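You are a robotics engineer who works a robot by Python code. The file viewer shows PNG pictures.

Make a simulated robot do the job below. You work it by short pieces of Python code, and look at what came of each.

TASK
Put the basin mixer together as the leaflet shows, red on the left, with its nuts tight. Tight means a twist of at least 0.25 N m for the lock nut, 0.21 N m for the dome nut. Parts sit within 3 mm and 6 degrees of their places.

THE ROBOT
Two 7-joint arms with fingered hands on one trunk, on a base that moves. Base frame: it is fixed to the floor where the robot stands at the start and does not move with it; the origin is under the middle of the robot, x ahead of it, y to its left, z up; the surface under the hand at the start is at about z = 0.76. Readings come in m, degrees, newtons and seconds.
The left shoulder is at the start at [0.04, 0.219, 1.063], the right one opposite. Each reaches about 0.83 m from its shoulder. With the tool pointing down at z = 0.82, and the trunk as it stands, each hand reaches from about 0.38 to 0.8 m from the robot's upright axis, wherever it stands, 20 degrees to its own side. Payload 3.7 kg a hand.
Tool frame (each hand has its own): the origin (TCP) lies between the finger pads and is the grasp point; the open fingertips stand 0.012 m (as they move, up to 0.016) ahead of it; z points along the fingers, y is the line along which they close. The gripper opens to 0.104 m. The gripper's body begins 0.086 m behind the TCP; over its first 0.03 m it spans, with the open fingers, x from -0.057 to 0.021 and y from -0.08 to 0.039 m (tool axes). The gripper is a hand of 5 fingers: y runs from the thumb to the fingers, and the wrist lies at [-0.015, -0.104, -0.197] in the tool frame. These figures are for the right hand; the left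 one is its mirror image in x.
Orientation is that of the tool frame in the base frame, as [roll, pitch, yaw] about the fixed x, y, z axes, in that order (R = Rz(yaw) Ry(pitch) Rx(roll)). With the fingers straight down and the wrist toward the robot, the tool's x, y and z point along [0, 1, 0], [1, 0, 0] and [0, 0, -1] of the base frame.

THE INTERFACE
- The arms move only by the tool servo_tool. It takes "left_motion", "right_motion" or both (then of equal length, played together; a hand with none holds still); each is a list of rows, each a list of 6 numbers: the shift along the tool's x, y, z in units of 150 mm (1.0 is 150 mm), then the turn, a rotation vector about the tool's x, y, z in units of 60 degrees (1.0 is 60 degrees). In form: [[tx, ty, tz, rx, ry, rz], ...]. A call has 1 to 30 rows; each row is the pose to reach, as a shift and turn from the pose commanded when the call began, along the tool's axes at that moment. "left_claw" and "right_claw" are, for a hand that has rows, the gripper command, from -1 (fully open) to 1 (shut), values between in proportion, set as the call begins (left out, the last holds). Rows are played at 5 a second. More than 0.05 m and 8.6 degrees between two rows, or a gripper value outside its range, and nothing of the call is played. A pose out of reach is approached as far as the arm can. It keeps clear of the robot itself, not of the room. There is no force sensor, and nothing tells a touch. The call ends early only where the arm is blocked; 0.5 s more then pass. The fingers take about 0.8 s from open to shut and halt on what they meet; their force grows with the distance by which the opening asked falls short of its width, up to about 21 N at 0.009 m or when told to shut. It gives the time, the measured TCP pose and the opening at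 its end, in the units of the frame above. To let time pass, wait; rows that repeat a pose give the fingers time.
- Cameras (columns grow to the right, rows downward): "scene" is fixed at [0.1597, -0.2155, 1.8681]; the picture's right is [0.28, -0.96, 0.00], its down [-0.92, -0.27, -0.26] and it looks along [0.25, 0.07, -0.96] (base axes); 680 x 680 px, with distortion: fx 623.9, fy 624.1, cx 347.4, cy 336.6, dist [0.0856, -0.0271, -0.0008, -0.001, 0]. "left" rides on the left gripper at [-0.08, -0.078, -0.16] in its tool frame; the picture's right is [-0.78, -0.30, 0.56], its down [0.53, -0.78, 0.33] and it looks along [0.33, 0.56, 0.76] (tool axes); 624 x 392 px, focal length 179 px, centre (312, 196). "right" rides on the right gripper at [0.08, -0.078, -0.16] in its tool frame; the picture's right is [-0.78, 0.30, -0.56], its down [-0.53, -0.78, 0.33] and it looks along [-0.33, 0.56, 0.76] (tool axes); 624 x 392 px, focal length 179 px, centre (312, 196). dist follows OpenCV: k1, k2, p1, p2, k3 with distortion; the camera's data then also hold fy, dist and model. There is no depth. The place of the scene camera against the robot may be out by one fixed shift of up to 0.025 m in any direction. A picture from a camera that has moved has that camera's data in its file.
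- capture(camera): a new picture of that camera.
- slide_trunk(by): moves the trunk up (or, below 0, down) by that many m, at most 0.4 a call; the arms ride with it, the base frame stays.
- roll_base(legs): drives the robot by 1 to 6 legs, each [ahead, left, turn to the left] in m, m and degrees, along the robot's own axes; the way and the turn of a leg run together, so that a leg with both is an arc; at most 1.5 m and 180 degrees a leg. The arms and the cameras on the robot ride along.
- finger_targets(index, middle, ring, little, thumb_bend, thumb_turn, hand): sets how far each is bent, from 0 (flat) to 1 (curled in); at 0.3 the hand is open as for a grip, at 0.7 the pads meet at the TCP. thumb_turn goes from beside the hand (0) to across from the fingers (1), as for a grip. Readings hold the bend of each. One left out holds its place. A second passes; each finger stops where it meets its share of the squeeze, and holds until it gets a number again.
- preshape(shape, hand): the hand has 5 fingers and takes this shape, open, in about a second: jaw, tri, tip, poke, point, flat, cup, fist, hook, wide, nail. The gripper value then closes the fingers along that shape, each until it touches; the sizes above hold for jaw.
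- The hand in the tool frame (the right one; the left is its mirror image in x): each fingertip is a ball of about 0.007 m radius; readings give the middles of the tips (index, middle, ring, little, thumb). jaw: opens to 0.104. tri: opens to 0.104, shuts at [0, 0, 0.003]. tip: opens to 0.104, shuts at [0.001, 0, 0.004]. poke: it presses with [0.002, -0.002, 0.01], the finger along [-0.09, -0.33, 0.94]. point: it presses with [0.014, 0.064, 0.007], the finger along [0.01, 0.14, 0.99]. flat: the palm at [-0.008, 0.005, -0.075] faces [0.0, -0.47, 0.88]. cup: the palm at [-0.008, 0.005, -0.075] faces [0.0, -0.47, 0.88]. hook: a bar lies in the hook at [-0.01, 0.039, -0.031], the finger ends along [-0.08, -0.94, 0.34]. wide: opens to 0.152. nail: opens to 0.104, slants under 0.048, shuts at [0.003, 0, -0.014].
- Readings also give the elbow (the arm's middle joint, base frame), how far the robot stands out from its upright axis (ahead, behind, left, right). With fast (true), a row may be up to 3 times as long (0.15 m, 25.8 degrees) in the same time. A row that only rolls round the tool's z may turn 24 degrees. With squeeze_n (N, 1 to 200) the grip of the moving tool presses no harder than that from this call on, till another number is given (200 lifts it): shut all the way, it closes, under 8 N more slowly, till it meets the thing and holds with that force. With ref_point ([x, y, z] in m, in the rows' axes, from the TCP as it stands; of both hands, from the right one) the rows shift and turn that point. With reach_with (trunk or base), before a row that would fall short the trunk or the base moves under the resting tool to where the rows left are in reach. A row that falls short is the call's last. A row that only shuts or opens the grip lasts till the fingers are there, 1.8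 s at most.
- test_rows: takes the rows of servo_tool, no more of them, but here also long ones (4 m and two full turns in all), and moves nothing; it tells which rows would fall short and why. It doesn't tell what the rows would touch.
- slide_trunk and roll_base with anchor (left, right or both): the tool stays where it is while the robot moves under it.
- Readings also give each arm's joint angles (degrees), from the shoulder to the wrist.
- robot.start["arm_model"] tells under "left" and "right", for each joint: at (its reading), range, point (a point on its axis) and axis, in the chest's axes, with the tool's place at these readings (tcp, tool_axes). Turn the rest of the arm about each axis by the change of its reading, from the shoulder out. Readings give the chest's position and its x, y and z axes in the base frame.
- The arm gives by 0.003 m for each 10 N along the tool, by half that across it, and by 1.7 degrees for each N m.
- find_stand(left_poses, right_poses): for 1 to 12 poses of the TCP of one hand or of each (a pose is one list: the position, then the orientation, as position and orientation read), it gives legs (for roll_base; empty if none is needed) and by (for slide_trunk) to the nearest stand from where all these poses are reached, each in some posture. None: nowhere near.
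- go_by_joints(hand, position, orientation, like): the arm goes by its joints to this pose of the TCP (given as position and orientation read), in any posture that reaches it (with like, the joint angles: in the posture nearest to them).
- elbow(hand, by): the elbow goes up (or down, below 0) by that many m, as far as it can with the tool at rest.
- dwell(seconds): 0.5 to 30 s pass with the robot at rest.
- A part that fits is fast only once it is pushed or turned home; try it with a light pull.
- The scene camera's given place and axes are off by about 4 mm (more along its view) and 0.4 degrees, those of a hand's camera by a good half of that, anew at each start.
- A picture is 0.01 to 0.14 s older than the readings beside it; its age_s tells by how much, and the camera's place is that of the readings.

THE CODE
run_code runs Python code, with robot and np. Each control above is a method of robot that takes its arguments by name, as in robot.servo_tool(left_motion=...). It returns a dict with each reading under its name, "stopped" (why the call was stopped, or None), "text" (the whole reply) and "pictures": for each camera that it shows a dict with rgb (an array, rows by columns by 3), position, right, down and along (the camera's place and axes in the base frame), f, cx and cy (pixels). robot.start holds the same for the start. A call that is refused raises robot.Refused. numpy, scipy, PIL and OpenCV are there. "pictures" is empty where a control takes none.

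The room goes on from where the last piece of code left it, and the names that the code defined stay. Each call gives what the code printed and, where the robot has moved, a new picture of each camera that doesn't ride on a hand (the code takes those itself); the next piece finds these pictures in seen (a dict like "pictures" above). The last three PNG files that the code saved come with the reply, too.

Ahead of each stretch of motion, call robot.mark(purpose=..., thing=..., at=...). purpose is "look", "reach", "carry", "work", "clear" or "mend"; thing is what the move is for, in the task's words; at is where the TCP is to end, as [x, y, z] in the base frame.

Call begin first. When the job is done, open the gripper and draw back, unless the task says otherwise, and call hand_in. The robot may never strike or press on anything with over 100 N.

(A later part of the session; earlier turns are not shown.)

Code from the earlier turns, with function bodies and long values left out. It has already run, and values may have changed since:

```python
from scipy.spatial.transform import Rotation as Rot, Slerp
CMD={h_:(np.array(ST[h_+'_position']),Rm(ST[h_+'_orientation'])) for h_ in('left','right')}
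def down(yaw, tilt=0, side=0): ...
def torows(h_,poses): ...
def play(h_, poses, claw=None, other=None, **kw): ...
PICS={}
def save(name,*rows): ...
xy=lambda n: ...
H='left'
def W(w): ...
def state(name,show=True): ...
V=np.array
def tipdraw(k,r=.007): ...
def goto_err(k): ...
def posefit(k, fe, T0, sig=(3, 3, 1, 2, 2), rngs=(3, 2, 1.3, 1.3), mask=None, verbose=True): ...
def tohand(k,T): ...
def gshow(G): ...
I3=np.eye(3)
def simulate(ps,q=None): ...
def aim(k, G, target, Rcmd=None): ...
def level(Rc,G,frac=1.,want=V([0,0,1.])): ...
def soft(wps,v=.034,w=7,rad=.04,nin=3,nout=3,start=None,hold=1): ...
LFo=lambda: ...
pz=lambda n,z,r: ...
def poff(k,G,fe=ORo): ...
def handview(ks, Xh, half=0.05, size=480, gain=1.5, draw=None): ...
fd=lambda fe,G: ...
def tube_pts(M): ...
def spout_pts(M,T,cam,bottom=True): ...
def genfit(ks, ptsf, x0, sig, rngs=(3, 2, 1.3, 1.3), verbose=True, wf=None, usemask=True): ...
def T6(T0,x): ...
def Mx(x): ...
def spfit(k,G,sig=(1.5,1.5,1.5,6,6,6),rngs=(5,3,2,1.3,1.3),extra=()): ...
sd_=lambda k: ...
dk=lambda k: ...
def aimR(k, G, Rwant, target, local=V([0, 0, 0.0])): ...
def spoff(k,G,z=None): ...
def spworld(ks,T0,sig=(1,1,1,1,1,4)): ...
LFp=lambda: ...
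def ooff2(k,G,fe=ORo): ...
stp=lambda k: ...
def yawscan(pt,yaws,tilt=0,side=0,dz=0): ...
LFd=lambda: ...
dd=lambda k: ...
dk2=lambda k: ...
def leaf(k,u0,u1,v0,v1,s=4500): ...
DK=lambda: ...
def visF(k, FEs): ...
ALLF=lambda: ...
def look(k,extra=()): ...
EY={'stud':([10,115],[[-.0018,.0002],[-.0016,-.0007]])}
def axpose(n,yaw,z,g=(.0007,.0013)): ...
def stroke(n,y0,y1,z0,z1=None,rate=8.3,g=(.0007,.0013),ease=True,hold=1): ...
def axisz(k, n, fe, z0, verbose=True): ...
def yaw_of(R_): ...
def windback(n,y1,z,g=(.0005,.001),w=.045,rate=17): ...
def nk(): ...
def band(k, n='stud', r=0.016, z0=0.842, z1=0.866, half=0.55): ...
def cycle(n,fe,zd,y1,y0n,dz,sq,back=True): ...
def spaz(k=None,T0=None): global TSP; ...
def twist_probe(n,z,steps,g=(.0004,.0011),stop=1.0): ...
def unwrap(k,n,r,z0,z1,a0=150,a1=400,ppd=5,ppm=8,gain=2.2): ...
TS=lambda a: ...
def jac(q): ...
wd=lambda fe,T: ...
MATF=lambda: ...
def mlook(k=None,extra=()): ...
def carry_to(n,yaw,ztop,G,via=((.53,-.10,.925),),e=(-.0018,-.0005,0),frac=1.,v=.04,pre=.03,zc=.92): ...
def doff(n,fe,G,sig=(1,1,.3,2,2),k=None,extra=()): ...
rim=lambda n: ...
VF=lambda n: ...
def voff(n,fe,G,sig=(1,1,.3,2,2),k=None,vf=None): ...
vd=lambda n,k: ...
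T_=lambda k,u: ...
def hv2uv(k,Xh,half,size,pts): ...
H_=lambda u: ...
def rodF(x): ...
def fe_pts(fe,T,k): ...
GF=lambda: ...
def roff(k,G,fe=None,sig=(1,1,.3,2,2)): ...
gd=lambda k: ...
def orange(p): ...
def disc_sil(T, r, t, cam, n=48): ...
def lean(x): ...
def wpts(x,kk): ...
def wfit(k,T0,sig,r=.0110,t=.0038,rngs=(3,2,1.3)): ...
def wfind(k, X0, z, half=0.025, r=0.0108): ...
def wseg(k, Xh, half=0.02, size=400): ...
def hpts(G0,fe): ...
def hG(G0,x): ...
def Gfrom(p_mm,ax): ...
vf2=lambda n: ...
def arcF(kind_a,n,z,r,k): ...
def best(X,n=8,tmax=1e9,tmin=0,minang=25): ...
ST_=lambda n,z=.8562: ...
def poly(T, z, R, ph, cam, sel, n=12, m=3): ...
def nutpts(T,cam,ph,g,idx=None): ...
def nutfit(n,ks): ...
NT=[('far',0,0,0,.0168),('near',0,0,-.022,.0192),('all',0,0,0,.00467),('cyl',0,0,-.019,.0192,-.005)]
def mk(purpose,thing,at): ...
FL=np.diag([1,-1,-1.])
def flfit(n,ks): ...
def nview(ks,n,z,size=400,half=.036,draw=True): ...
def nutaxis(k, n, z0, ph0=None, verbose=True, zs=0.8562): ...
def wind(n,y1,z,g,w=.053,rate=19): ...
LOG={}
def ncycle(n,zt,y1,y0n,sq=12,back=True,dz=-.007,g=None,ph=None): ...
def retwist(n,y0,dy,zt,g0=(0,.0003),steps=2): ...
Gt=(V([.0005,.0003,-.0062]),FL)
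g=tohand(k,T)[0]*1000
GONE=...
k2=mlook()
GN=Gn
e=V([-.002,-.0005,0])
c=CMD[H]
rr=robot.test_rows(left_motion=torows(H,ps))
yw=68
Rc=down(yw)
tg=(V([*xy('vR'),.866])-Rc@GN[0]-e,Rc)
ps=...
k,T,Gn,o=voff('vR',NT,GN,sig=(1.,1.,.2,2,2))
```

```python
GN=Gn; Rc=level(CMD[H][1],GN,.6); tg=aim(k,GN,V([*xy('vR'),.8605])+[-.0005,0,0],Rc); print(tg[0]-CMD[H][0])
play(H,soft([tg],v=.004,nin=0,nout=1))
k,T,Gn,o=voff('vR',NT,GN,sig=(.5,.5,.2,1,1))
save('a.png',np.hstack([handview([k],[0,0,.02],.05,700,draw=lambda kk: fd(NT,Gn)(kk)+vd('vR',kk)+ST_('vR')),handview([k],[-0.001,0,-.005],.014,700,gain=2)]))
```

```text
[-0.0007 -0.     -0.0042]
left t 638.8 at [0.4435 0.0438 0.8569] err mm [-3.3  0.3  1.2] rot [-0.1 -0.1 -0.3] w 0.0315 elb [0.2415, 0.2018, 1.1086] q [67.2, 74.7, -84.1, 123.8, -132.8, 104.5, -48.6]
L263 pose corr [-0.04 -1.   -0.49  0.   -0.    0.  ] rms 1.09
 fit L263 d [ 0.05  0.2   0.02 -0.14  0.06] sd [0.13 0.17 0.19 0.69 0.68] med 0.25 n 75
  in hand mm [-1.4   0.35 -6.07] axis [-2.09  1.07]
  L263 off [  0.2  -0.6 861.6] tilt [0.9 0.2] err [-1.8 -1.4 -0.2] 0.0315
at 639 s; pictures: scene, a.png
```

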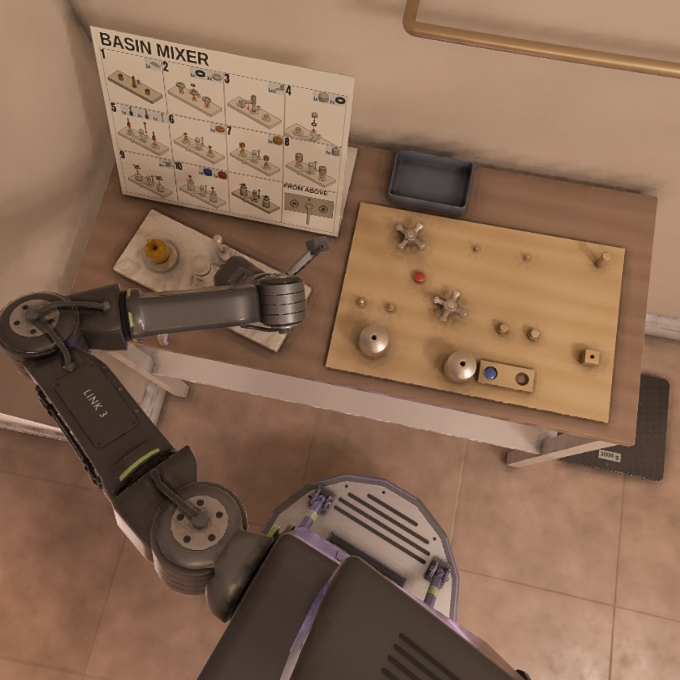

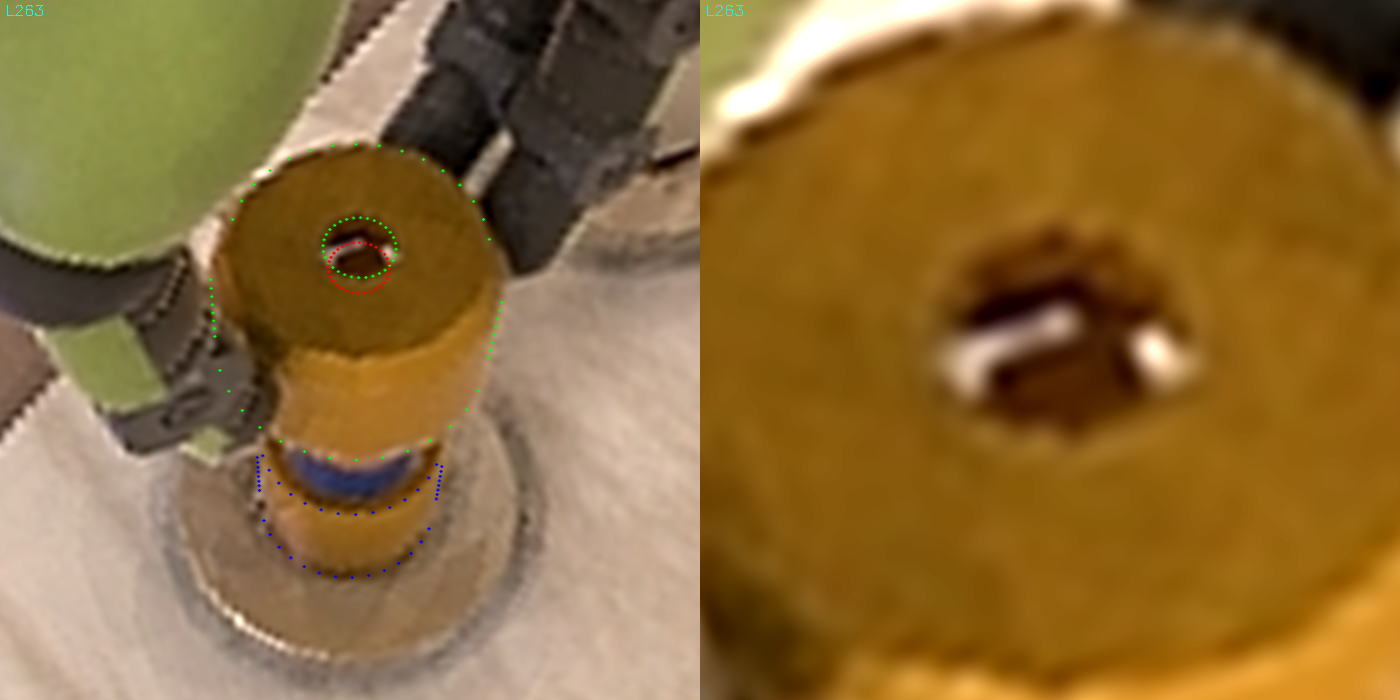

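```python
c=CMD[H]; play(H,[(c[0]+V(d),c[1]) for d in ([0,.0003,-.0015],[0,.0003,-.004],[0,.0003,-.0075])])
k,T,Gn,o=voff('vR',NT,GN,sig=(.5,.5,.5,2,2))
save('a.png',np.hstack([handview([k],[0,0,.015],.05,600,draw=lambda kk: fd(NT,Gn)(kk)+vd('vR',kk)+ST_('vR')),handview([k],[-0.001,0,-.005],.02,600,gain=2)]))
```

```text
left t 639.6 at [0.4435 0.0451 0.85  ] err mm [-3.3  1.3  1.8] rot [-0.1 -0.1 -0.2] w 0.0315 elb [0.2439, 0.2012, 1.1055] q [66.3, 74.5, -84.6, 123.0, -133.6, 103.4, -48.3]
L264 pose corr [-0.48 -0.62 -0.14  0.    0.    0.  ] rms 1.13
 fit L264 d [-0.13 -0.09  0.12  0.   -0.61] sd [0.19 0.27 0.37 0.93 0.94] med 0.25 n 77
  in hand mm [-1.34  0.01 -6.16] axis [-1.52  0.68]
  L264 off [  0.7  -0.  855.3] tilt [0.4 0.2] err [-1.1 -0.8  0.9] 0.0315
at 640 s; pictures: scene, a.png
```

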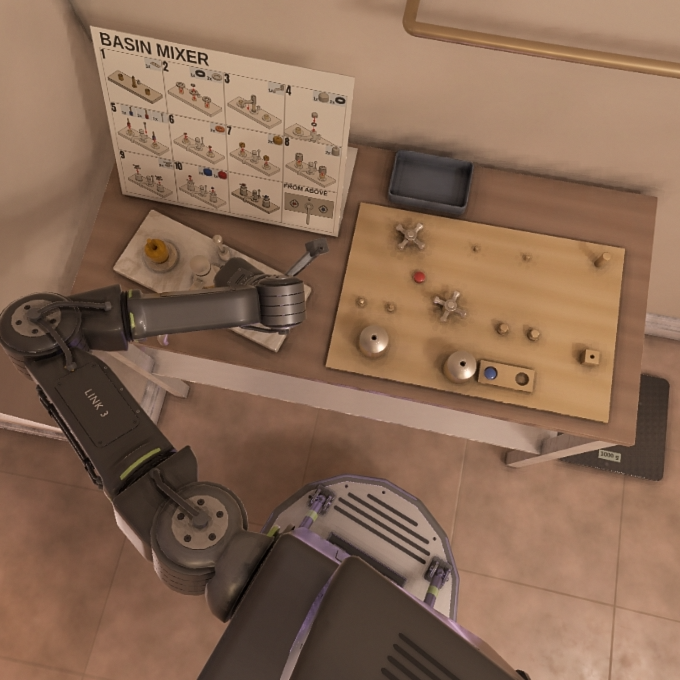

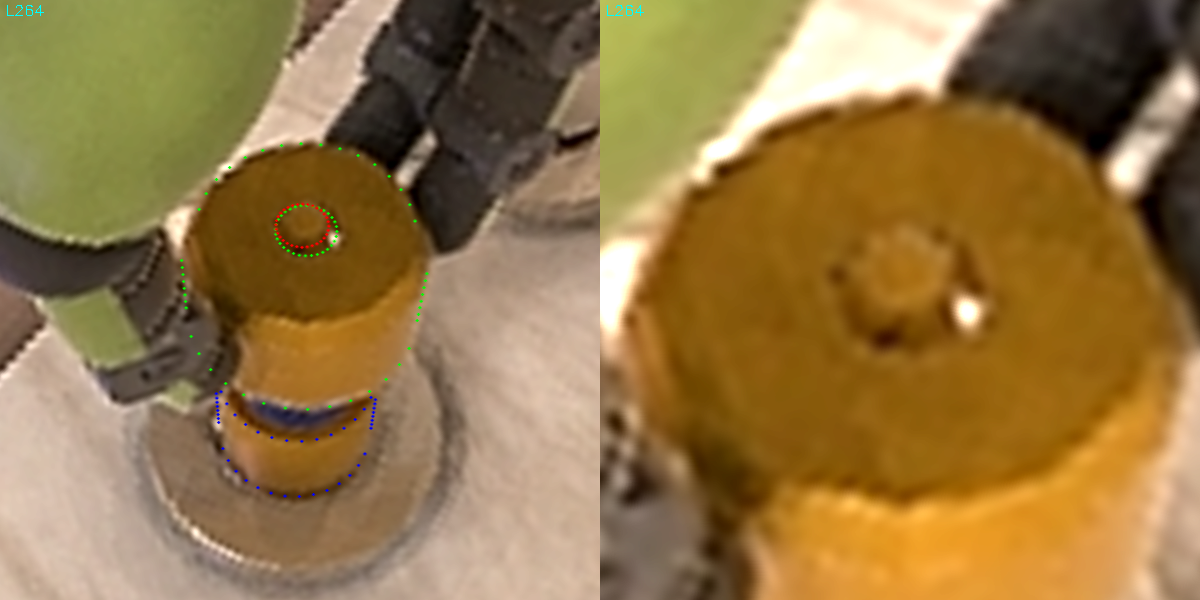

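```python
c=CMD[H]; tg=(c[0]+[-.0005,0,-.0275],c[1]); mk('carry','lock nut',tg[0])
play(H,soft([tg],v=.006,nin=1,nout=3,hold=0))
k=nk(); state(k,False); r=nutaxis(k,'vR',.829)
save('a.png',nview([k],'vR',.832,600))
```

```text
left t 641.2 at [0.443  0.0443 0.8213] err mm [-3.3  0.5  0.6] rot [-0.1 -0.1 -0.2] w 0.0315 elb [0.2465, 0.2002, 1.0974] q [63.3, 73.0, -86.3, 121.1, -136.5, 100.6, -46.3]
  L265 top 829.11  phase 21.6  yaw 68.0 in-hand phase 13.7  sc 0.07 axis in hand [-2.1 -0.3 -8.3] err [-1.8 -0.2  0. ] rot [-0.1 -0.1 -0.1] 
    w 0.0315 [[-9.2, 22.4, 4.1], [8.3, 22.6, 3.5], [-1.0, -23.8, 3.3]]
at 641 s; pictures: scene, a.png
```

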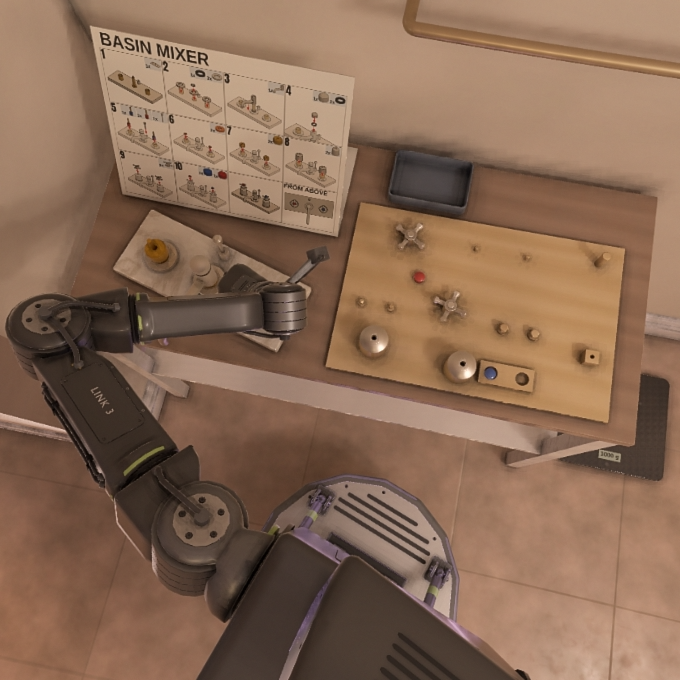

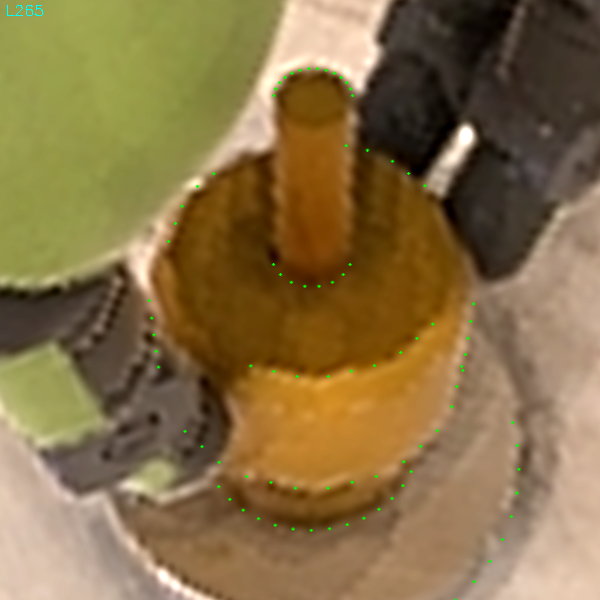

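```python
EY['vR']=([-15,68,140],[[-.0018,-.0002],[-.0018,-.0004],[-.002,-.0008]])
g1=(-.0015,0.)
print((axpose('vR',68,.8200,g1)[0]-CMD[H][0])*1000)
ps=stroke('vR',68,-15,.8198,.8196,g=g1,hold=0); q=simulate(ps); simulate(stroke('vR',-15,135,.82,.82,g=g1),q)
mk('work','lock nut',ps[-1][0]); play(H,ps)
k1=nk(); state(k1,False); r=nutaxis(k1,'vR',.8287)
wind('vR',130,.8215,(.0006,.0003))
k2=nk(); state(k2,False); r=nutaxis(k2,'vR',.8287)
save('a.png',nview([k1,k2],'vR',.83,500))
```

```text
[ 0.2253 -0.3349 -0.7167]
sim: rows 11 margin 14.8 elbow ymax 0.247 end q [  60.   95.  -89.  120. -134.   33. -131.] [0.1466 0.2469 1.1519]
sim: rows 21 margin 1.0 elbow ymax 0.247 end q [  70.   60.  -86.   92. -100.  114.    2.] [0.3023 0.1528 1.0867]
left t 643.7 at [0.445  0.0449 0.8204] err mm [-3.3  0.8  0.8] rot [-0.1  0.1  0.2] w 0.032 elb [0.1408, 0.2435, 1.1561] q [56.8, 96.0, -86.4, 120.9, -133.6, 33.2, -131.2]
  L266 top 829.23  phase 0.5  yaw -14.7 in-hand phase 15.2  sc 0.08 axis in hand [-1.5 -0.6 -8.2] err [-1.3 -0.5  1.5] rot [-0.1 -0.   0.3] 
    w 0.032 [[-9.2, 22.4, 4.1], [8.0, 21.0, 4.3], [-0.6, -24.3, 2.9]]
left t 647.0 at [0.4459 0.0445 0.8238] err mm [-2.9  1.1  2.3] rot [-0.1 -0.1  0.1] w 0.0525 elb [0.3018, 0.1535, 1.1074] q [78.4, 61.2, -96.9, 95.0, -97.7, 110.4, -0.5]
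  L267 top 828.79  phase 1.0  yaw 130.2 in-hand phase 20.8  sc 0.10 axis in hand [-0.4  1.1 -7.2] err [-1.8 -1.6  0.1] rot [-0.  -0.   0.2] 
    w 0.0525 [[-9.1, 33.3, 4.5], [9.4, 32.7, 4.0], [-0.2, -34.6, 2.9]]
at 647 s; pictures: scene, a.png
```

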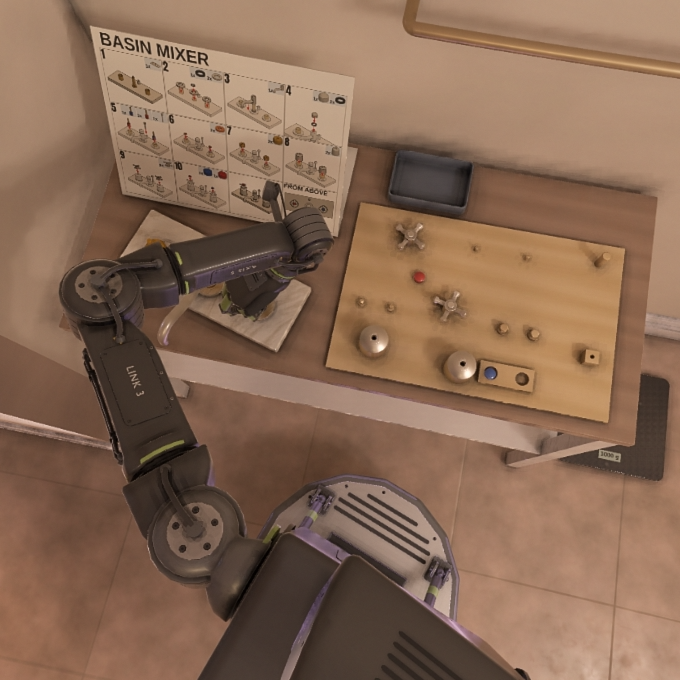

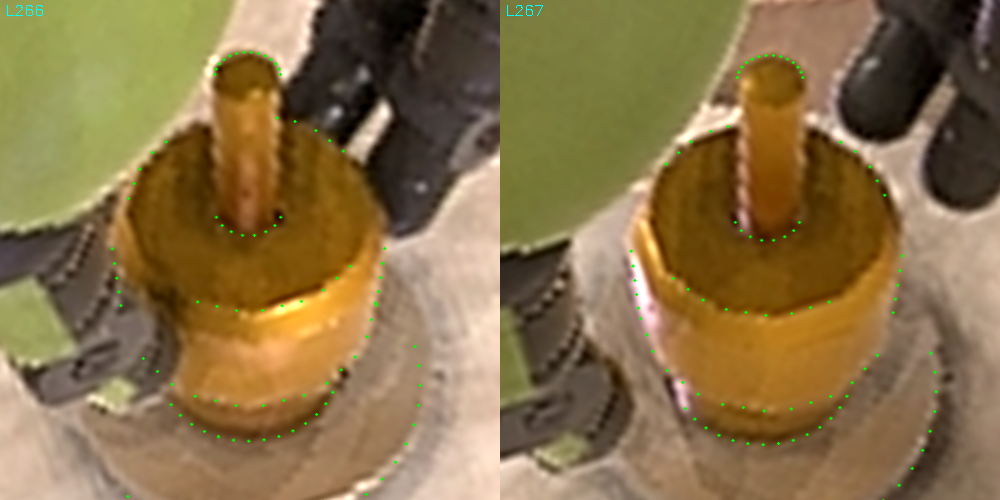

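```python
EY['vR']=([-15,68,130],[[-.0015,-.0004],[-.0018,-.0005],[-.0018,-.0012]]); g1=(.0008,.0003); zt=.8288; ks=[]
for i in range(3):
    r1,r2,k1,k2=ncycle('vR',zt,-15,130,g=g1); dzz=zt-r2[0]; zt=min(zt,r2[0]); ks+=[k1,k2]
    th=PICS[k1]['st']['left_fingertips'][4][0]*1000
    if abs(r1[2][0])>3.5 or abs(th)>2.5 or dzz<.0001: break
print(LOG['vR']); save('a.png',nview(ks[-4:],'vR',.83,400))
```

```text
left t 652.4 at [0.444  0.0433 0.8224] err mm [-3.1  1.1  1.1] rot [-0.1 -0.1 -0.1] w 0.0313 elb [0.1329, 0.2486, 1.1432] q [80.8, 96.9, -108.3, 121.5, -131.8, 35.2, -135.1]
  L268 top 828.21  phase 9.3  yaw -15.2 in-hand phase 24.5  sc 0.11 axis in hand [ 0.8  0.9 -5.6] err [-2.1 -0.3  1.3] rot [-0.2 -0.2 -0.2] 
    w 0.0313 [[-9.3, 22.5, 3.6], [9.2, 22.8, 3.8], [0.2, -23.3, 2.8]]
left t 655.7 at [0.4474 0.0438 0.8234] err mm [-1.3 -0.2  1.9] rot [-0.  -0.   0.2] w 0.0527 elb [0.3055, 0.1529, 1.1094] q [80.6, 61.0, -99.5, 95.0, -96.6, 109.8, -0.4]
  L269 top 827.61  phase 10.4  yaw 130.2 in-hand phase 0.3  sc 0.22 axis in hand [ 0.8 -0.5 -6.7] err [-2.2 -0.5 -0.5] rot [0.1 0.  0.2] 
    w 0.0527 [[-8.6, 32.9, 4.1], [8.9, 33.8, 4.3], [-0.3, -35.5, 3.0]]
left t 661.3 at [0.445  0.0439 0.8211] err mm [-2.1  1.7  1. ] rot [0.  0.1 0.1] w 0.0323 elb [0.1363, 0.2469, 1.1362] q [82.3, 96.8, -108.9, 121.6, -130.9, 36.3, -135.8]
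  L270 top 828.16  phase 11.4  yaw -15.0 in-hand phase 26.5  sc 0.13 axis in hand [ 1.3  0.2 -5.4] err [-1.5 -1.1  2.7] rot [ 0.1  0.1 -0. ] 
    w 0.0323 [[-9.0, 21.6, 4.7], [8.8, 22.1, 3.3], [1.4, -25.0, 2.2]]
left t 664.6 at [0.4465 0.0441 0.8218] err mm [-2.2  0.1  1.5] rot [ 0.1 -0.2  0.3] w 0.0523 elb [0.3067, 0.1542, 1.1118] q [82.7, 60.9, -102.1, 95.2, -95.7, 109.0, -0.1]
  L271 top 827.38  phase 12.4  yaw 130.2 in-hand phase 2.2  sc 0.05 axis in hand [ 0.   1.2 -6.6] err [-1.4 -1.9  0.5] rot [ 0.1 -0.   0.2] 
    w 0.0523 [[-9.1, 34.4, 4.2], [9.4, 33.8, 4.0], [-0.1, -34.2, 3.1]]
left t 669.6 at [0.4456 0.0429 0.8213] err mm [-1.5  0.7  1.4] rot [0.  0.1 0.1] w 0.0314 elb [0.1334, 0.2454, 1.133] q [82.3, 97.1, -108.2, 122.1, -130.3, 37.1, -136.2]
  L272 top 827.62  phase 22.9  yaw -14.8 in-hand phase 7.7  sc 0.11 axis in hand [ 0.5 -0.2 -6.6] err [-1.1 -0.6  1.1] rot [0.  0.1 0.2] 
    w 0.0314 [[-9.2, 21.0, 4.4], [9.6, 21.8, 3.9], [-0.3, -24.8, 3.4]]
left t 672.8 at [0.4455 0.0445 0.8211] err mm [-3.2  0.5  1. ] rot [ 0.2 -0.1  0.5] w 0.0529 elb [0.3047, 0.151, 1.1131] q [82.1, 60.7, -102.0, 94.9, -95.9, 108.6, 0.1]
  L273 top 827.05  phase 23.6  yaw 130.4 in-hand phase 13.2  sc 0.05 axis in hand [-0.4  1.5 -6.3] err [-1.5 -2.3  0.6] rot [ 0.1 -0.1  0.4] 
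    w 0.0529 [[-8.7, 33.2, 4.0], [9.1, 33.9, 3.7], [0.3, -35.3, 3.1]]
[('L269', np.float64(827.61), np.float64(10.4)), ('L271', np.float64(827.38), np.float64(12.4)), ('L273', np.float64(827.05), np.float64(23.6))]
at 673 s; pictures: scene, a.png
```

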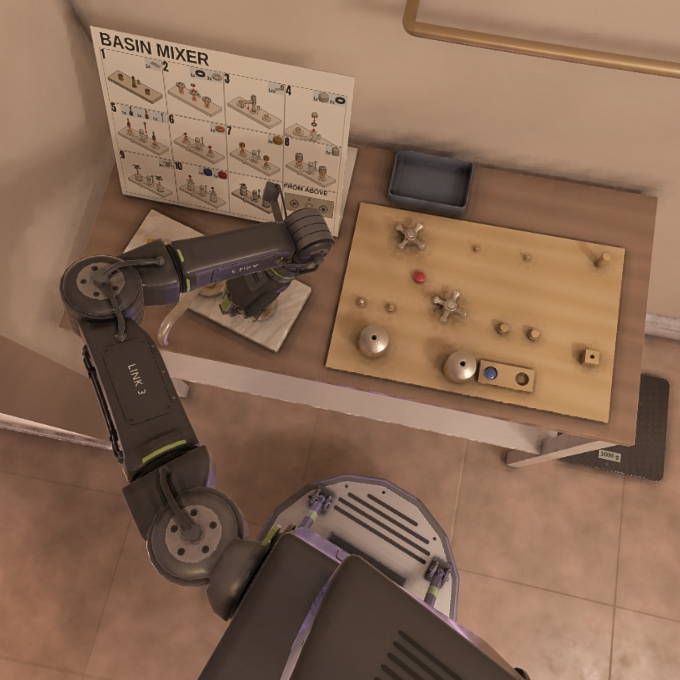

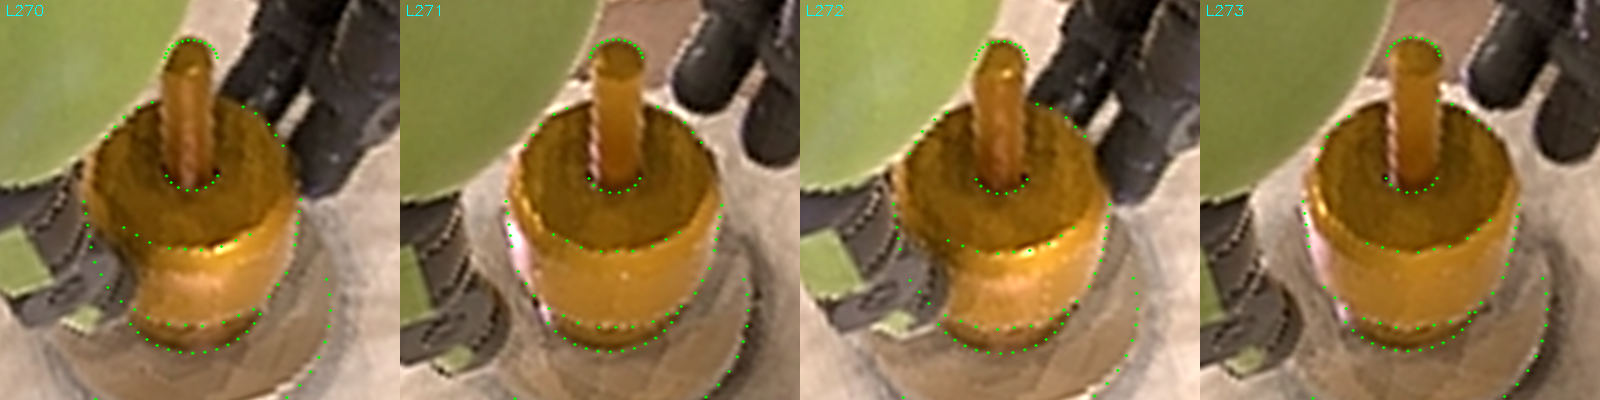

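```python
EY['vR']=([-15,68,130],[[-.0015,-.0006],[-.0017,-.0008],[-.0016,-.0018]]); zt=.8268; ks=[]
for i in range(3):
    r1,r2,k1,k2=ncycle('vR',zt,-15,130,g=g1); zt=min(zt-.0003,r2[0]); ks+=[k1,k2]
    th=PICS[k1]['st']['left_fingertips'][4][0]*1000
    if abs(r1[2][0])>3.5 or abs(th)>2.5: break
print(LOG['vR']); save('a.png',nview(ks[-4:],'vR',.83,400))
```

```text
left t 678.3 at [0.4456 0.0431 0.82  ] err mm [-1.5  0.7  0.7] rot [-0.1  0.   0.1] w 0.0314 elb [0.1345, 0.2464, 1.1329] q [83.4, 97.2, -109.4, 121.7, -130.2, 36.6, -136.7]
  L274 top 826.90  phase 29.0  yaw -15.1 in-hand phase 14.0  sc 0.12 axis in hand [-0.2 -0.2 -6.9] err [-1.  -0.1  0.7] rot [-0.1 -0.1 -0.1] 
    w 0.0314 [[-10.3, 20.3, 5.3], [9.2, 22.3, 2.5], [0.1, -24.5, 2.8]]
left t 681.7 at [0.4478 0.0444 0.8202] err mm [-0.7 -0.2  0.7] rot [-0. -0.  0.] w 0.0533 elb [0.305, 0.152, 1.1125] q [80.0, 60.6, -100.0, 94.2, -97.0, 108.8, -0.8]
  L275 top 826.53  phase 2.3  yaw 130.0 in-hand phase 22.3  sc 0.12 axis in hand [ 0.5  1.5 -6.8] err [-0.5 -2.4  0.2] rot [-0.   0.1  0. ] 
    w 0.0533 [[-9.1, 34.3, 3.8], [9.5, 34.1, 3.9], [0.5, -34.6, 2.8]]
left t 687.2 at [0.4435 0.0416 0.8199] err mm [-3.6 -0.8  0.9] rot [-0.2  0.1 -0.2] w 0.0315 elb [0.1332, 0.2454, 1.1412] q [78.0, 96.8, -105.3, 121.6, -131.2, 35.4, -135.4]
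  L276 top 824.78  phase 2.7  yaw -15.2 in-hand phase 18.0  sc 0.25 axis in hand [ 2.5  2.2 -3. ] err [-5.  -2.3  2.8] rot [-0.2  0.1 -0.2] 
    w 0.0315 [[-8.8, 21.7, 4.2], [9.3, 24.0, 3.8], [-0.8, -24.6, 3.7]]
left t 690.4 at [0.4454 0.0438 0.8203] err mm [-3.1 -0.8  1.1] rot [-0.  -0.1  0.1] w 0.0534 elb [0.3059, 0.1512, 1.1163] q [83.4, 60.8, -103.4, 95.0, -95.4, 108.2, -0.1]
  L277 top 826.18  phase 4.5  yaw 130.2 in-hand phase 24.3  sc 0.07 axis in hand [-0.2  0.6 -6.6] err [-1.6 -2.2  0.4] rot [ 0.1 -0.1  0.2] 
    w 0.0534 [[-7.3, 34.1, 3.9], [9.9, 34.0, 3.7], [0.7, -35.2, 3.8]]
left t 695.8 at [0.4444 0.0442 0.8189] err mm [-2.7  1.8  0.2] rot [0.1 0.1 0. ] w 0.0306 elb [0.1359, 0.2428, 1.1373] q [82.3, 97.0, -109.2, 121.7, -131.3, 36.1, -135.7]
  L278 top 821.07  phase 6.7  yaw -15.1 in-hand phase 21.7  sc 0.20 axis in hand [ 1.3  3.  -3. ] err [-4.6 -0.6 -0.6] rot [ 0.1  0.1 -0.1] 
    w 0.0306 [[-8.7, 21.8, 3.6], [8.2, 23.6, 4.1], [-0.7, -23.9, 3.1]]
left t 699.1 at [0.4459 0.0446 0.8199] err mm [-2.6  0.   1. ] rot [ 0.1 -0.   0.1] w 0.053 elb [0.3066, 0.1539, 1.1162] q [83.5, 60.9, -103.6, 95.0, -95.4, 108.1, -0.4]
  L279 top 825.25  phase 11.3  yaw 130.0 in-hand phase 1.3  sc 0.04 axis in hand [ 0.2  0.4 -5.3] err [-1.5 -1.8  1.1] rot [0. 0. 0.] 
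    w 0.053 [[-8.8, 33.3, 4.8], [8.1, 34.3, 4.1], [0.1, -34.1, 2.9]]
[('L269', np.float64(827.61), np.float64(10.4)), ('L271', np.float64(827.38), np.float64(12.4)), ('L273', np.float64(827.05), np.float64(23.6)), ('L275', np.float64(826.53), np.float64(2.3)), ('L277', np.float64(826.18), np.float64(4.5)), ('L279', np.float64(825.25), np.float64(11.3))]
at 699 s; pictures: scene, a.png
```

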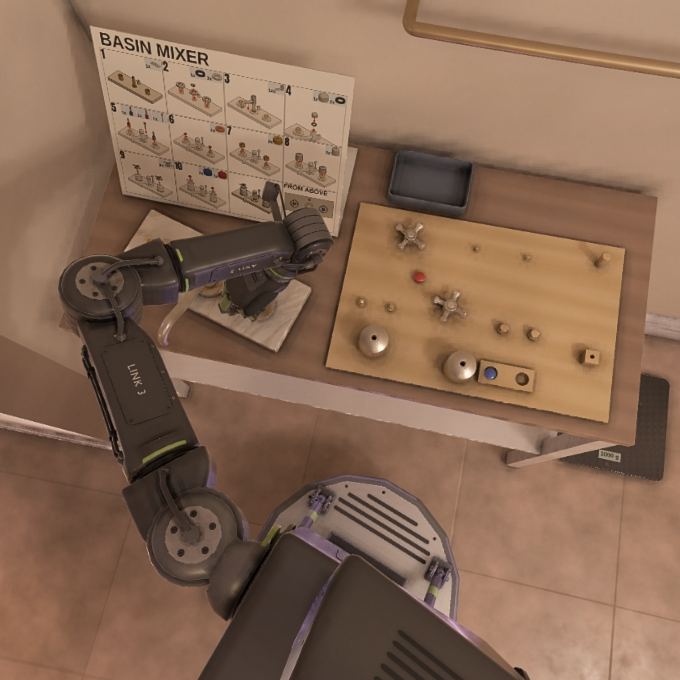

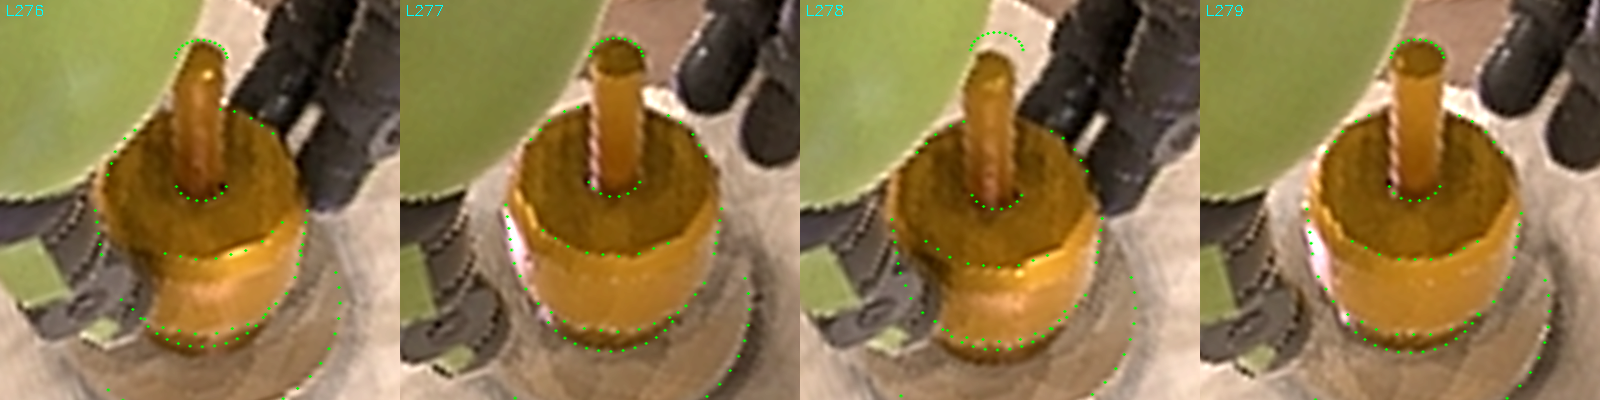

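```python
z=.8180; g0=(0,.0003); ks=[]
for i,dy in enumerate((50,22,22,22,22)):
    y=yaw_of(CMD[H][1]); ps=stroke('vR',y,y-dy,z,z,g=g0,ease=False,hold=0,rate=7.5)
    if i==0: play(H,[CMD[H]]*2+ps,claw=1,squeeze_n=200)
    else: play(H,ps)
    k=nk(); state(k,False); r=nutaxis(k,'vR',.825); ks.append(k)
    if abs(r[2][0])>3.5: break
save('a.png',nview(ks[-4:],'vR',.83,400))
```

```text
left t 702.0 at [0.4461 0.0439 0.8191] err mm [-1.7  0.7  1.1] rot [ 0.1  0.1 -0.1] w 0.026 elb [0.277, 0.1779, 1.1263] q [87.7, 67.9, -111.7, 116.1, -122.6, 100.1, -33.4]
  L280 top 825.03  phase 29.1  yaw 79.9 in-hand phase 9.2  sc 0.05 axis in hand [-0.3  0.4 -6.7] err [-1.6 -1.   0.3] rot [ 0.   0.1 -0.1] 
    w 0.026 [[-9.5, 21.1, 4.7], [10.5, 21.9, 3.3], [-0.9, -22.8, 3.3]]
left t 703.0 at [0.4457 0.0437 0.8188] err mm [-2.   0.7  0.8] rot [ 0.3 -0.2 -0.1] w 0.0273 elb [0.2486, 0.2025, 1.1258] q [88.2, 74.6, -114.2, 123.5, -135.6, 91.6, -50.7]
  L281 top 825.06  phase 5.9  yaw 57.9 in-hand phase 8.1  sc 0.07 axis in hand [-0.2  0.6 -6.5] err [-1.7 -1.4  0.6] rot [ 0.1 -0.  -0.1] 
    w 0.0273 [[-9.5, 21.1, 4.7], [8.9, 21.2, 4.5], [-0.9, -22.8, 3.3]]
left t 703.9 at [0.4449 0.0432 0.8184] err mm [-2.6  0.2  0.4] rot [ 0.  -0.2  0.1] w 0.0276 elb [0.2098, 0.2245, 1.1278] q [87.8, 82.9, -115.3, 127.6, -145.7, 78.1, -70.4]
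  L282 top 825.16  phase 14.6  yaw 36.0 in-hand phase 8.7  sc 0.10 axis in hand [-0.2  0.2 -7. ] err [-1.4 -0.8  0.1] rot [ 0.2 -0.3 -0. ] 
    w 0.0276 [[-9.5, 21.1, 4.7], [8.9, 21.2, 4.5], [0.0, -24.5, 2.8]]
left t 704.8 at [0.4447 0.0435 0.8185] err mm [-2.7  0.4  0.5] rot [0.2 0.  0.2] w 0.0277 elb [0.1665, 0.2397, 1.1308] q [87.1, 90.9, -114.5, 127.6, -147.8, 60.2, -93.8]
  L283 top 824.65  phase 25.2  yaw 14.1 in-hand phase 11.2  sc 0.13 axis in hand [ 0.3  0.7 -5. ] err [-2.7 -1.6  1.7] rot [0.2 0.2 0.1] 
    w 0.0277 [[-9.4, 21.0, 4.0], [10.2, 20.3, 2.5], [-1.2, -24.8, 3.8]]
left t 705.8 at [0.4452 0.0443 0.8199] err mm [-2.2  1.2  1.9] rot [-0.2 -0.2  0.4] w 0.0276 elb [0.1366, 0.2451, 1.131] q [84.9, 96.4, -111.7, 123.6, -138.3, 41.1, -123.1]
  L284 top 825.27  phase 16.8  yaw -7.6 in-hand phase 24.4  sc 0.13 axis in hand [-1.3 -0.5 -6.6] err [-0.8 -0.   0.7] rot [-0.2 -0.2  0.4] 
    w 0.0276 [[-9.4, 21.0, 4.0], [10.2, 20.3, 2.5], [-2.4, -24.3, 3.6]]
at 706 s; pictures: scene, a.png
```

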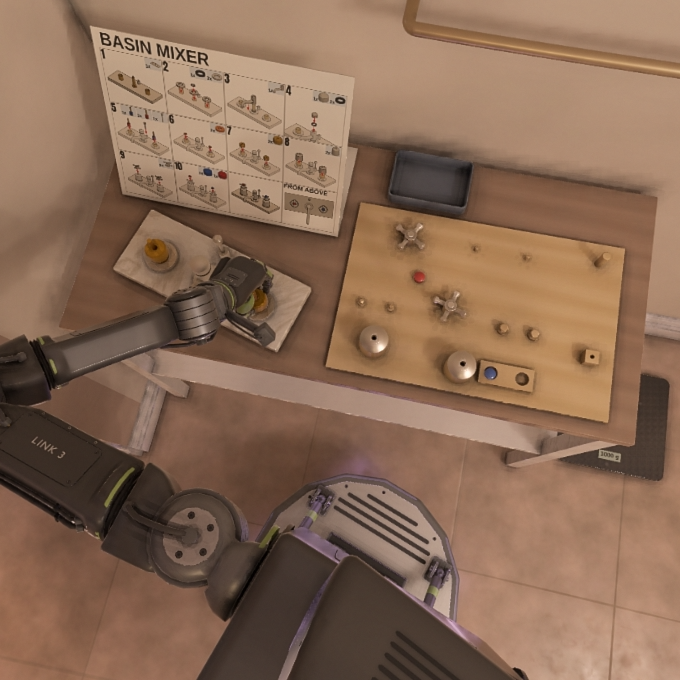

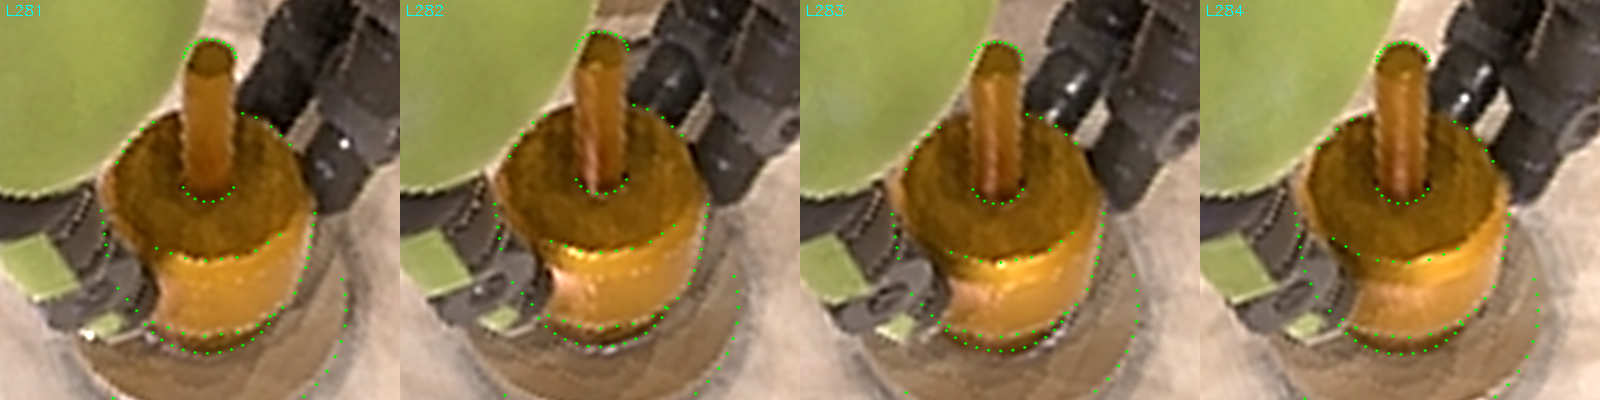

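```python
ks=retwist('vR',75,60,.8248,steps=4)
save('a.png',nview(ks[-4:],'vR',.83,400))
```

```text
left t 708.6 at [0.4447 0.0425 0.8187] err mm [-3.1 -0.6  0.9] rot [-0.   0.  -0.1] w 0.053 elb [0.2698, 0.1848, 1.1251] q [83.9, 69.4, -109.3, 117.6, -127.2, 98.4, -37.1]
  L285 top 824.97  phase 14.4  yaw 74.9 in-hand phase 29.5  sc 0.07 axis in hand [-1.1  0.5 -7.5] err [-2.5 -1.  -0.4] rot [-0.1 -0.2 -0.1] 
    w 0.053 [[-8.8, 32.9, 4.1], [8.6, 33.8, 4.6], [0.2, -35.7, 3.7]]
left t 710.9 at [0.4458 0.0425 0.8184] err mm [-1.9 -0.5  0.6] rot [-0.1 -0.   0.4] w 0.0273 elb [0.2494, 0.1996, 1.1256] q [84.2, 73.8, -110.9, 122.1, -135.3, 92.3, -48.7]
  L286 top 824.88  phase 13.0  yaw 60.5 in-hand phase 12.6  sc 0.10 axis in hand [-0.3  0.5 -7.1] err [-1.9 -1.  -0. ] rot [-0.  -0.   0.5] 
    w 0.0273 [[-9.5, 20.8, 5.0], [10.3, 21.0, 4.3], [-4.6, -22.9, 3.3]]
left t 712.0 at [0.4447 0.0449 0.8186] err mm [-2.9  1.9  0.8] rot [-0.1 -0.   0.7] w 0.0269 elb [0.2249, 0.2143, 1.1303] q [84.0, 79.3, -112.0, 125.6, -142.7, 83.9, -61.5]
  L287 top 823.89  phase 5.4  yaw 45.7 in-hand phase 19.8  sc 0.08 axis in hand [-2.2  0.5 -7.3] err [-3.4  0.8 -1.2] rot [-0.1  0.1  0.7] 
    w 0.0269 [[-9.1, 22.0, 5.0], [9.9, 22.1, 2.5], [-3.5, -22.2, 3.6]]
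left t 713.2 at [0.4459 0.042  0.8193] err mm [-1.6 -1.   1.5] rot [-0.2 -0.2  0.7] w 0.0274 elb [0.1994, 0.2262, 1.1324] q [83.5, 84.6, -112.3, 127.2, -148.0, 73.0, -75.1]
  L288 top 825.05  phase 0.3  yaw 30.7 in-hand phase 29.6  sc 0.17 axis in hand [ 1.4  0.3 -6.4] err [-0.7 -2.1  0.8] rot [-0.2 -0.2  0.7] 
    w 0.0274 [[-9.7, 20.1, 4.8], [8.0, 22.2, 3.8], [-0.7, -24.3, 3.2]]
left t 714.2 at [0.4473 0.0385 0.8198] err mm [-0.1 -4.6  2. ] rot [-0.1 -0.2  0.4] w 0.0275 elb [0.1717, 0.2348, 1.1366] q [82.7, 89.5, -111.8, 127.1, -149.6, 60.4, -90.3]
  L289 top 825.08  phase 22.3  yaw 15.2 in-hand phase 7.1  sc 0.10 axis in hand [ 4.7 -0.6 -6.5] err [ 0.7 -5.3  0.7] rot [-0.  -0.2  0.2] 
    w 0.0275 [[-8.5, 16.7, 3.2], [7.1, 23.3, 4.2], [-2.1, -22.9, 3.1]]
at 714 s; pictures: scene, a.png
```

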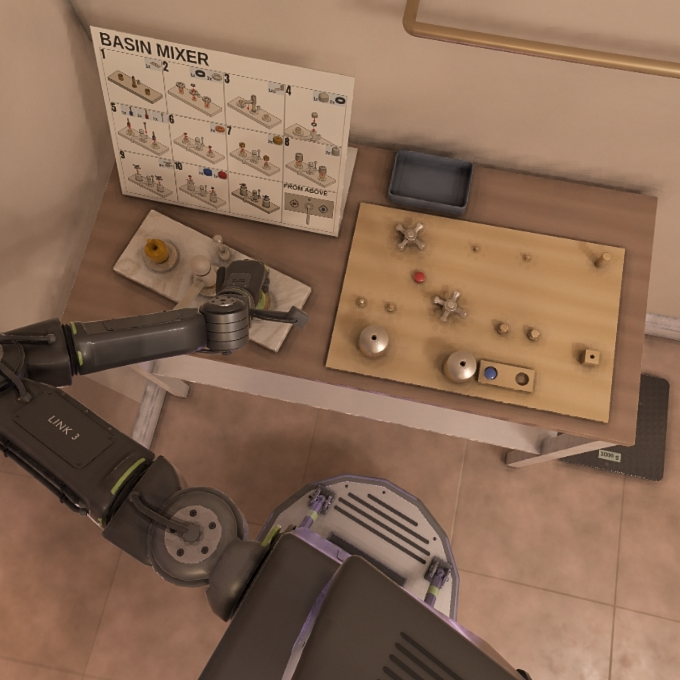

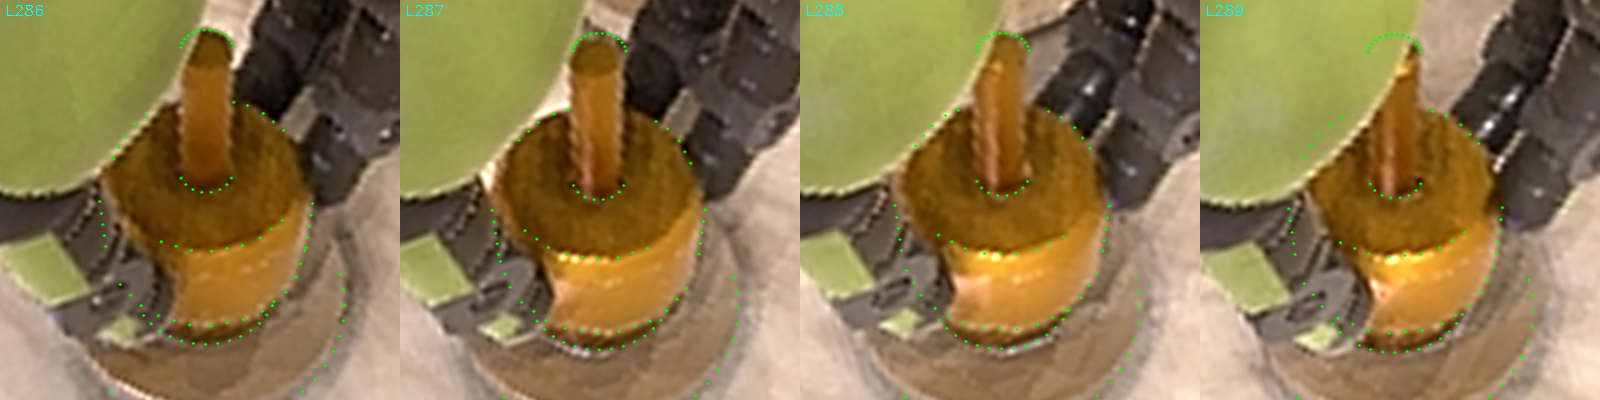

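```python
ks=retwist('vR',70,36,.8248,steps=2)
save('a.png',nview(ks[-4:],'vR',.83,400))
for kk,p in PICS.items():
    if p.get('cam')=='left' and 'st' in p and 335<p['st']['time_s']<385:
        R_=p['pose']['left'][1]@p['cmd']['left'][1].T; e,Re=goto_err(kk)
        print(kk,p['st']['time_s'],'yaw',round(yaw_of(p['cmd']['left'][1]),1),'w',p['st']['left_grip_width'],'rz',Rot.from_matrix(R_).as_rotvec(degrees=True)[2].round(2),Rot.from_matrix(Re).as_rotvec(degrees=True)[2].round(2),'thumb x',round(p['st']['left_fingertips'][4][0]*1000,1),'axis',(tohand(kk,(V([*xy('stud'),.86]),I3))[0]*1000).round(1))
```

```text
left t 716.8 at [0.4453 0.042  0.8187] err mm [-2.4 -1.   0.9] rot [-0.3  0.   0.2] w 0.0538 elb [0.2642, 0.1879, 1.1282] q [87.5, 70.9, -112.7, 119.5, -128.6, 96.2, -40.7]
  L290 top 824.81  phase 27.1  yaw 70.3 in-hand phase 16.9  sc 0.05 axis in hand [-1.   0.5 -7. ] err [-2.4 -0.7  0. ] rot [-0.2  0.1  0.3] 
    w 0.0538 [[-8.8, 34.6, 3.3], [8.7, 34.3, 4.2], [0.0, -35.5, 2.6]]
left t 719.5 at [0.4457 0.0425 0.8185] err mm [-1.9 -0.5  0.7] rot [ 0.1 -0.2  0.3] w 0.0291 elb [0.2375, 0.2058, 1.1302] q [87.6, 76.7, -114.4, 124.6, -138.9, 88.2, -55.5]
  L291 top 825.14  phase 25.0  yaw 52.3 in-hand phase 2.7  sc 0.09 axis in hand [-0.2  0.4 -6.7] err [-1.7 -0.8  0.7] rot [ 0.1 -0.   0.3] 
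    w 0.0291 [[-8.6, 22.4, 4.0], [10.5, 22.2, 3.4], [-5.7, -22.6, 1.9]]
left t 720.6 at [0.4482 0.0385 0.819 ] err mm [ 0.7 -4.5  1.2] rot [-0.2 -0.4 -0.4] w 0.0282 elb [0.208, 0.2241, 1.1272] q [87.2, 83.3, -115.0, 127.5, -146.6, 75.9, -71.9]
  L292 top 820.20  phase 25.0  yaw 33.7 in-hand phase 21.3  sc 0.11 axis in hand [ 7.2  2.1 -3.2] err [ 0.8 -8.  -0.7] rot [-0.3 -0.4 -0.3] 
    w 0.0282 [[-8.4, 17.4, 2.3], [7.9, 22.6, 4.3], [-4.4, -19.4, 2.1]]
L137 336.8 yaw 125.0 w 0.0456 rz 0.4 0.34 thumb x 0.2 axis [0.4 0.9 4. ]
L138 341.8 yaw -2.0 w 0.0244 rz 0.0 0.03 thumb x -0.3 axis [0.8 0.8 3.1]
L139 345.3 yaw 120.0 w 0.0457 rz 0.1 0.04 thumb x -0.4 axis [-0.2  1.5  3.5]
L140 349.8 yaw -2.0 w 0.0223 rz 0.2 0.22 thumb x -0.2 axis [0.  0.8 2.6]
L141 353.1 yaw 120.0 w 0.0441 rz 0.2 0.28 thumb x 0.6 axis [0.3 1.1 2.9]
L142 357.8 yaw -2.0 w 0.022 rz -0.0 -0.0 thumb x 1.3 axis [0.4 0.6 2.4]
L143 360.8 yaw 120.0 w 0.0456 rz 0.2 0.15 thumb x -0.2 axis [0.4 1.3 2.5]
L144 365.8 yaw -2.0 w 0.0246 rz -0.4 -0.37 thumb x -0.1 axis [0.4 1.  1.6]
L145 369.1 yaw 120.0 w 0.0466 rz 0.1 0.14 thumb x 0.4 axis [0.5 0.8 1.4]
L146 374.3 yaw -2.0 w 0.0233 rz -0.0 0.1 thumb x -1.4 axis [0.  0.9 1. ]
L147 377.5 yaw 120.0 w 0.0457 rz 0.2 0.25 thumb x -0.9 axis [0.3 0.1 2.1]
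L148 379.9 yaw 85.0 w 0.0219 rz 0.1 0.24 thumb x -2.3 axis [-0.6  0.4  1. ]
L149 381.7 yaw 45.0 w 0.0217 rz 0.3 0.26 thumb x -1.2 axis [-0.9  0.6  0.8]
L150 383.6 yaw -2.0 w 0.0177 rz 0.1 0.09 thumb x 13.0 axis [-6.7 -1.1  1.1]
at 721 s; pictures: scene, a.png
```

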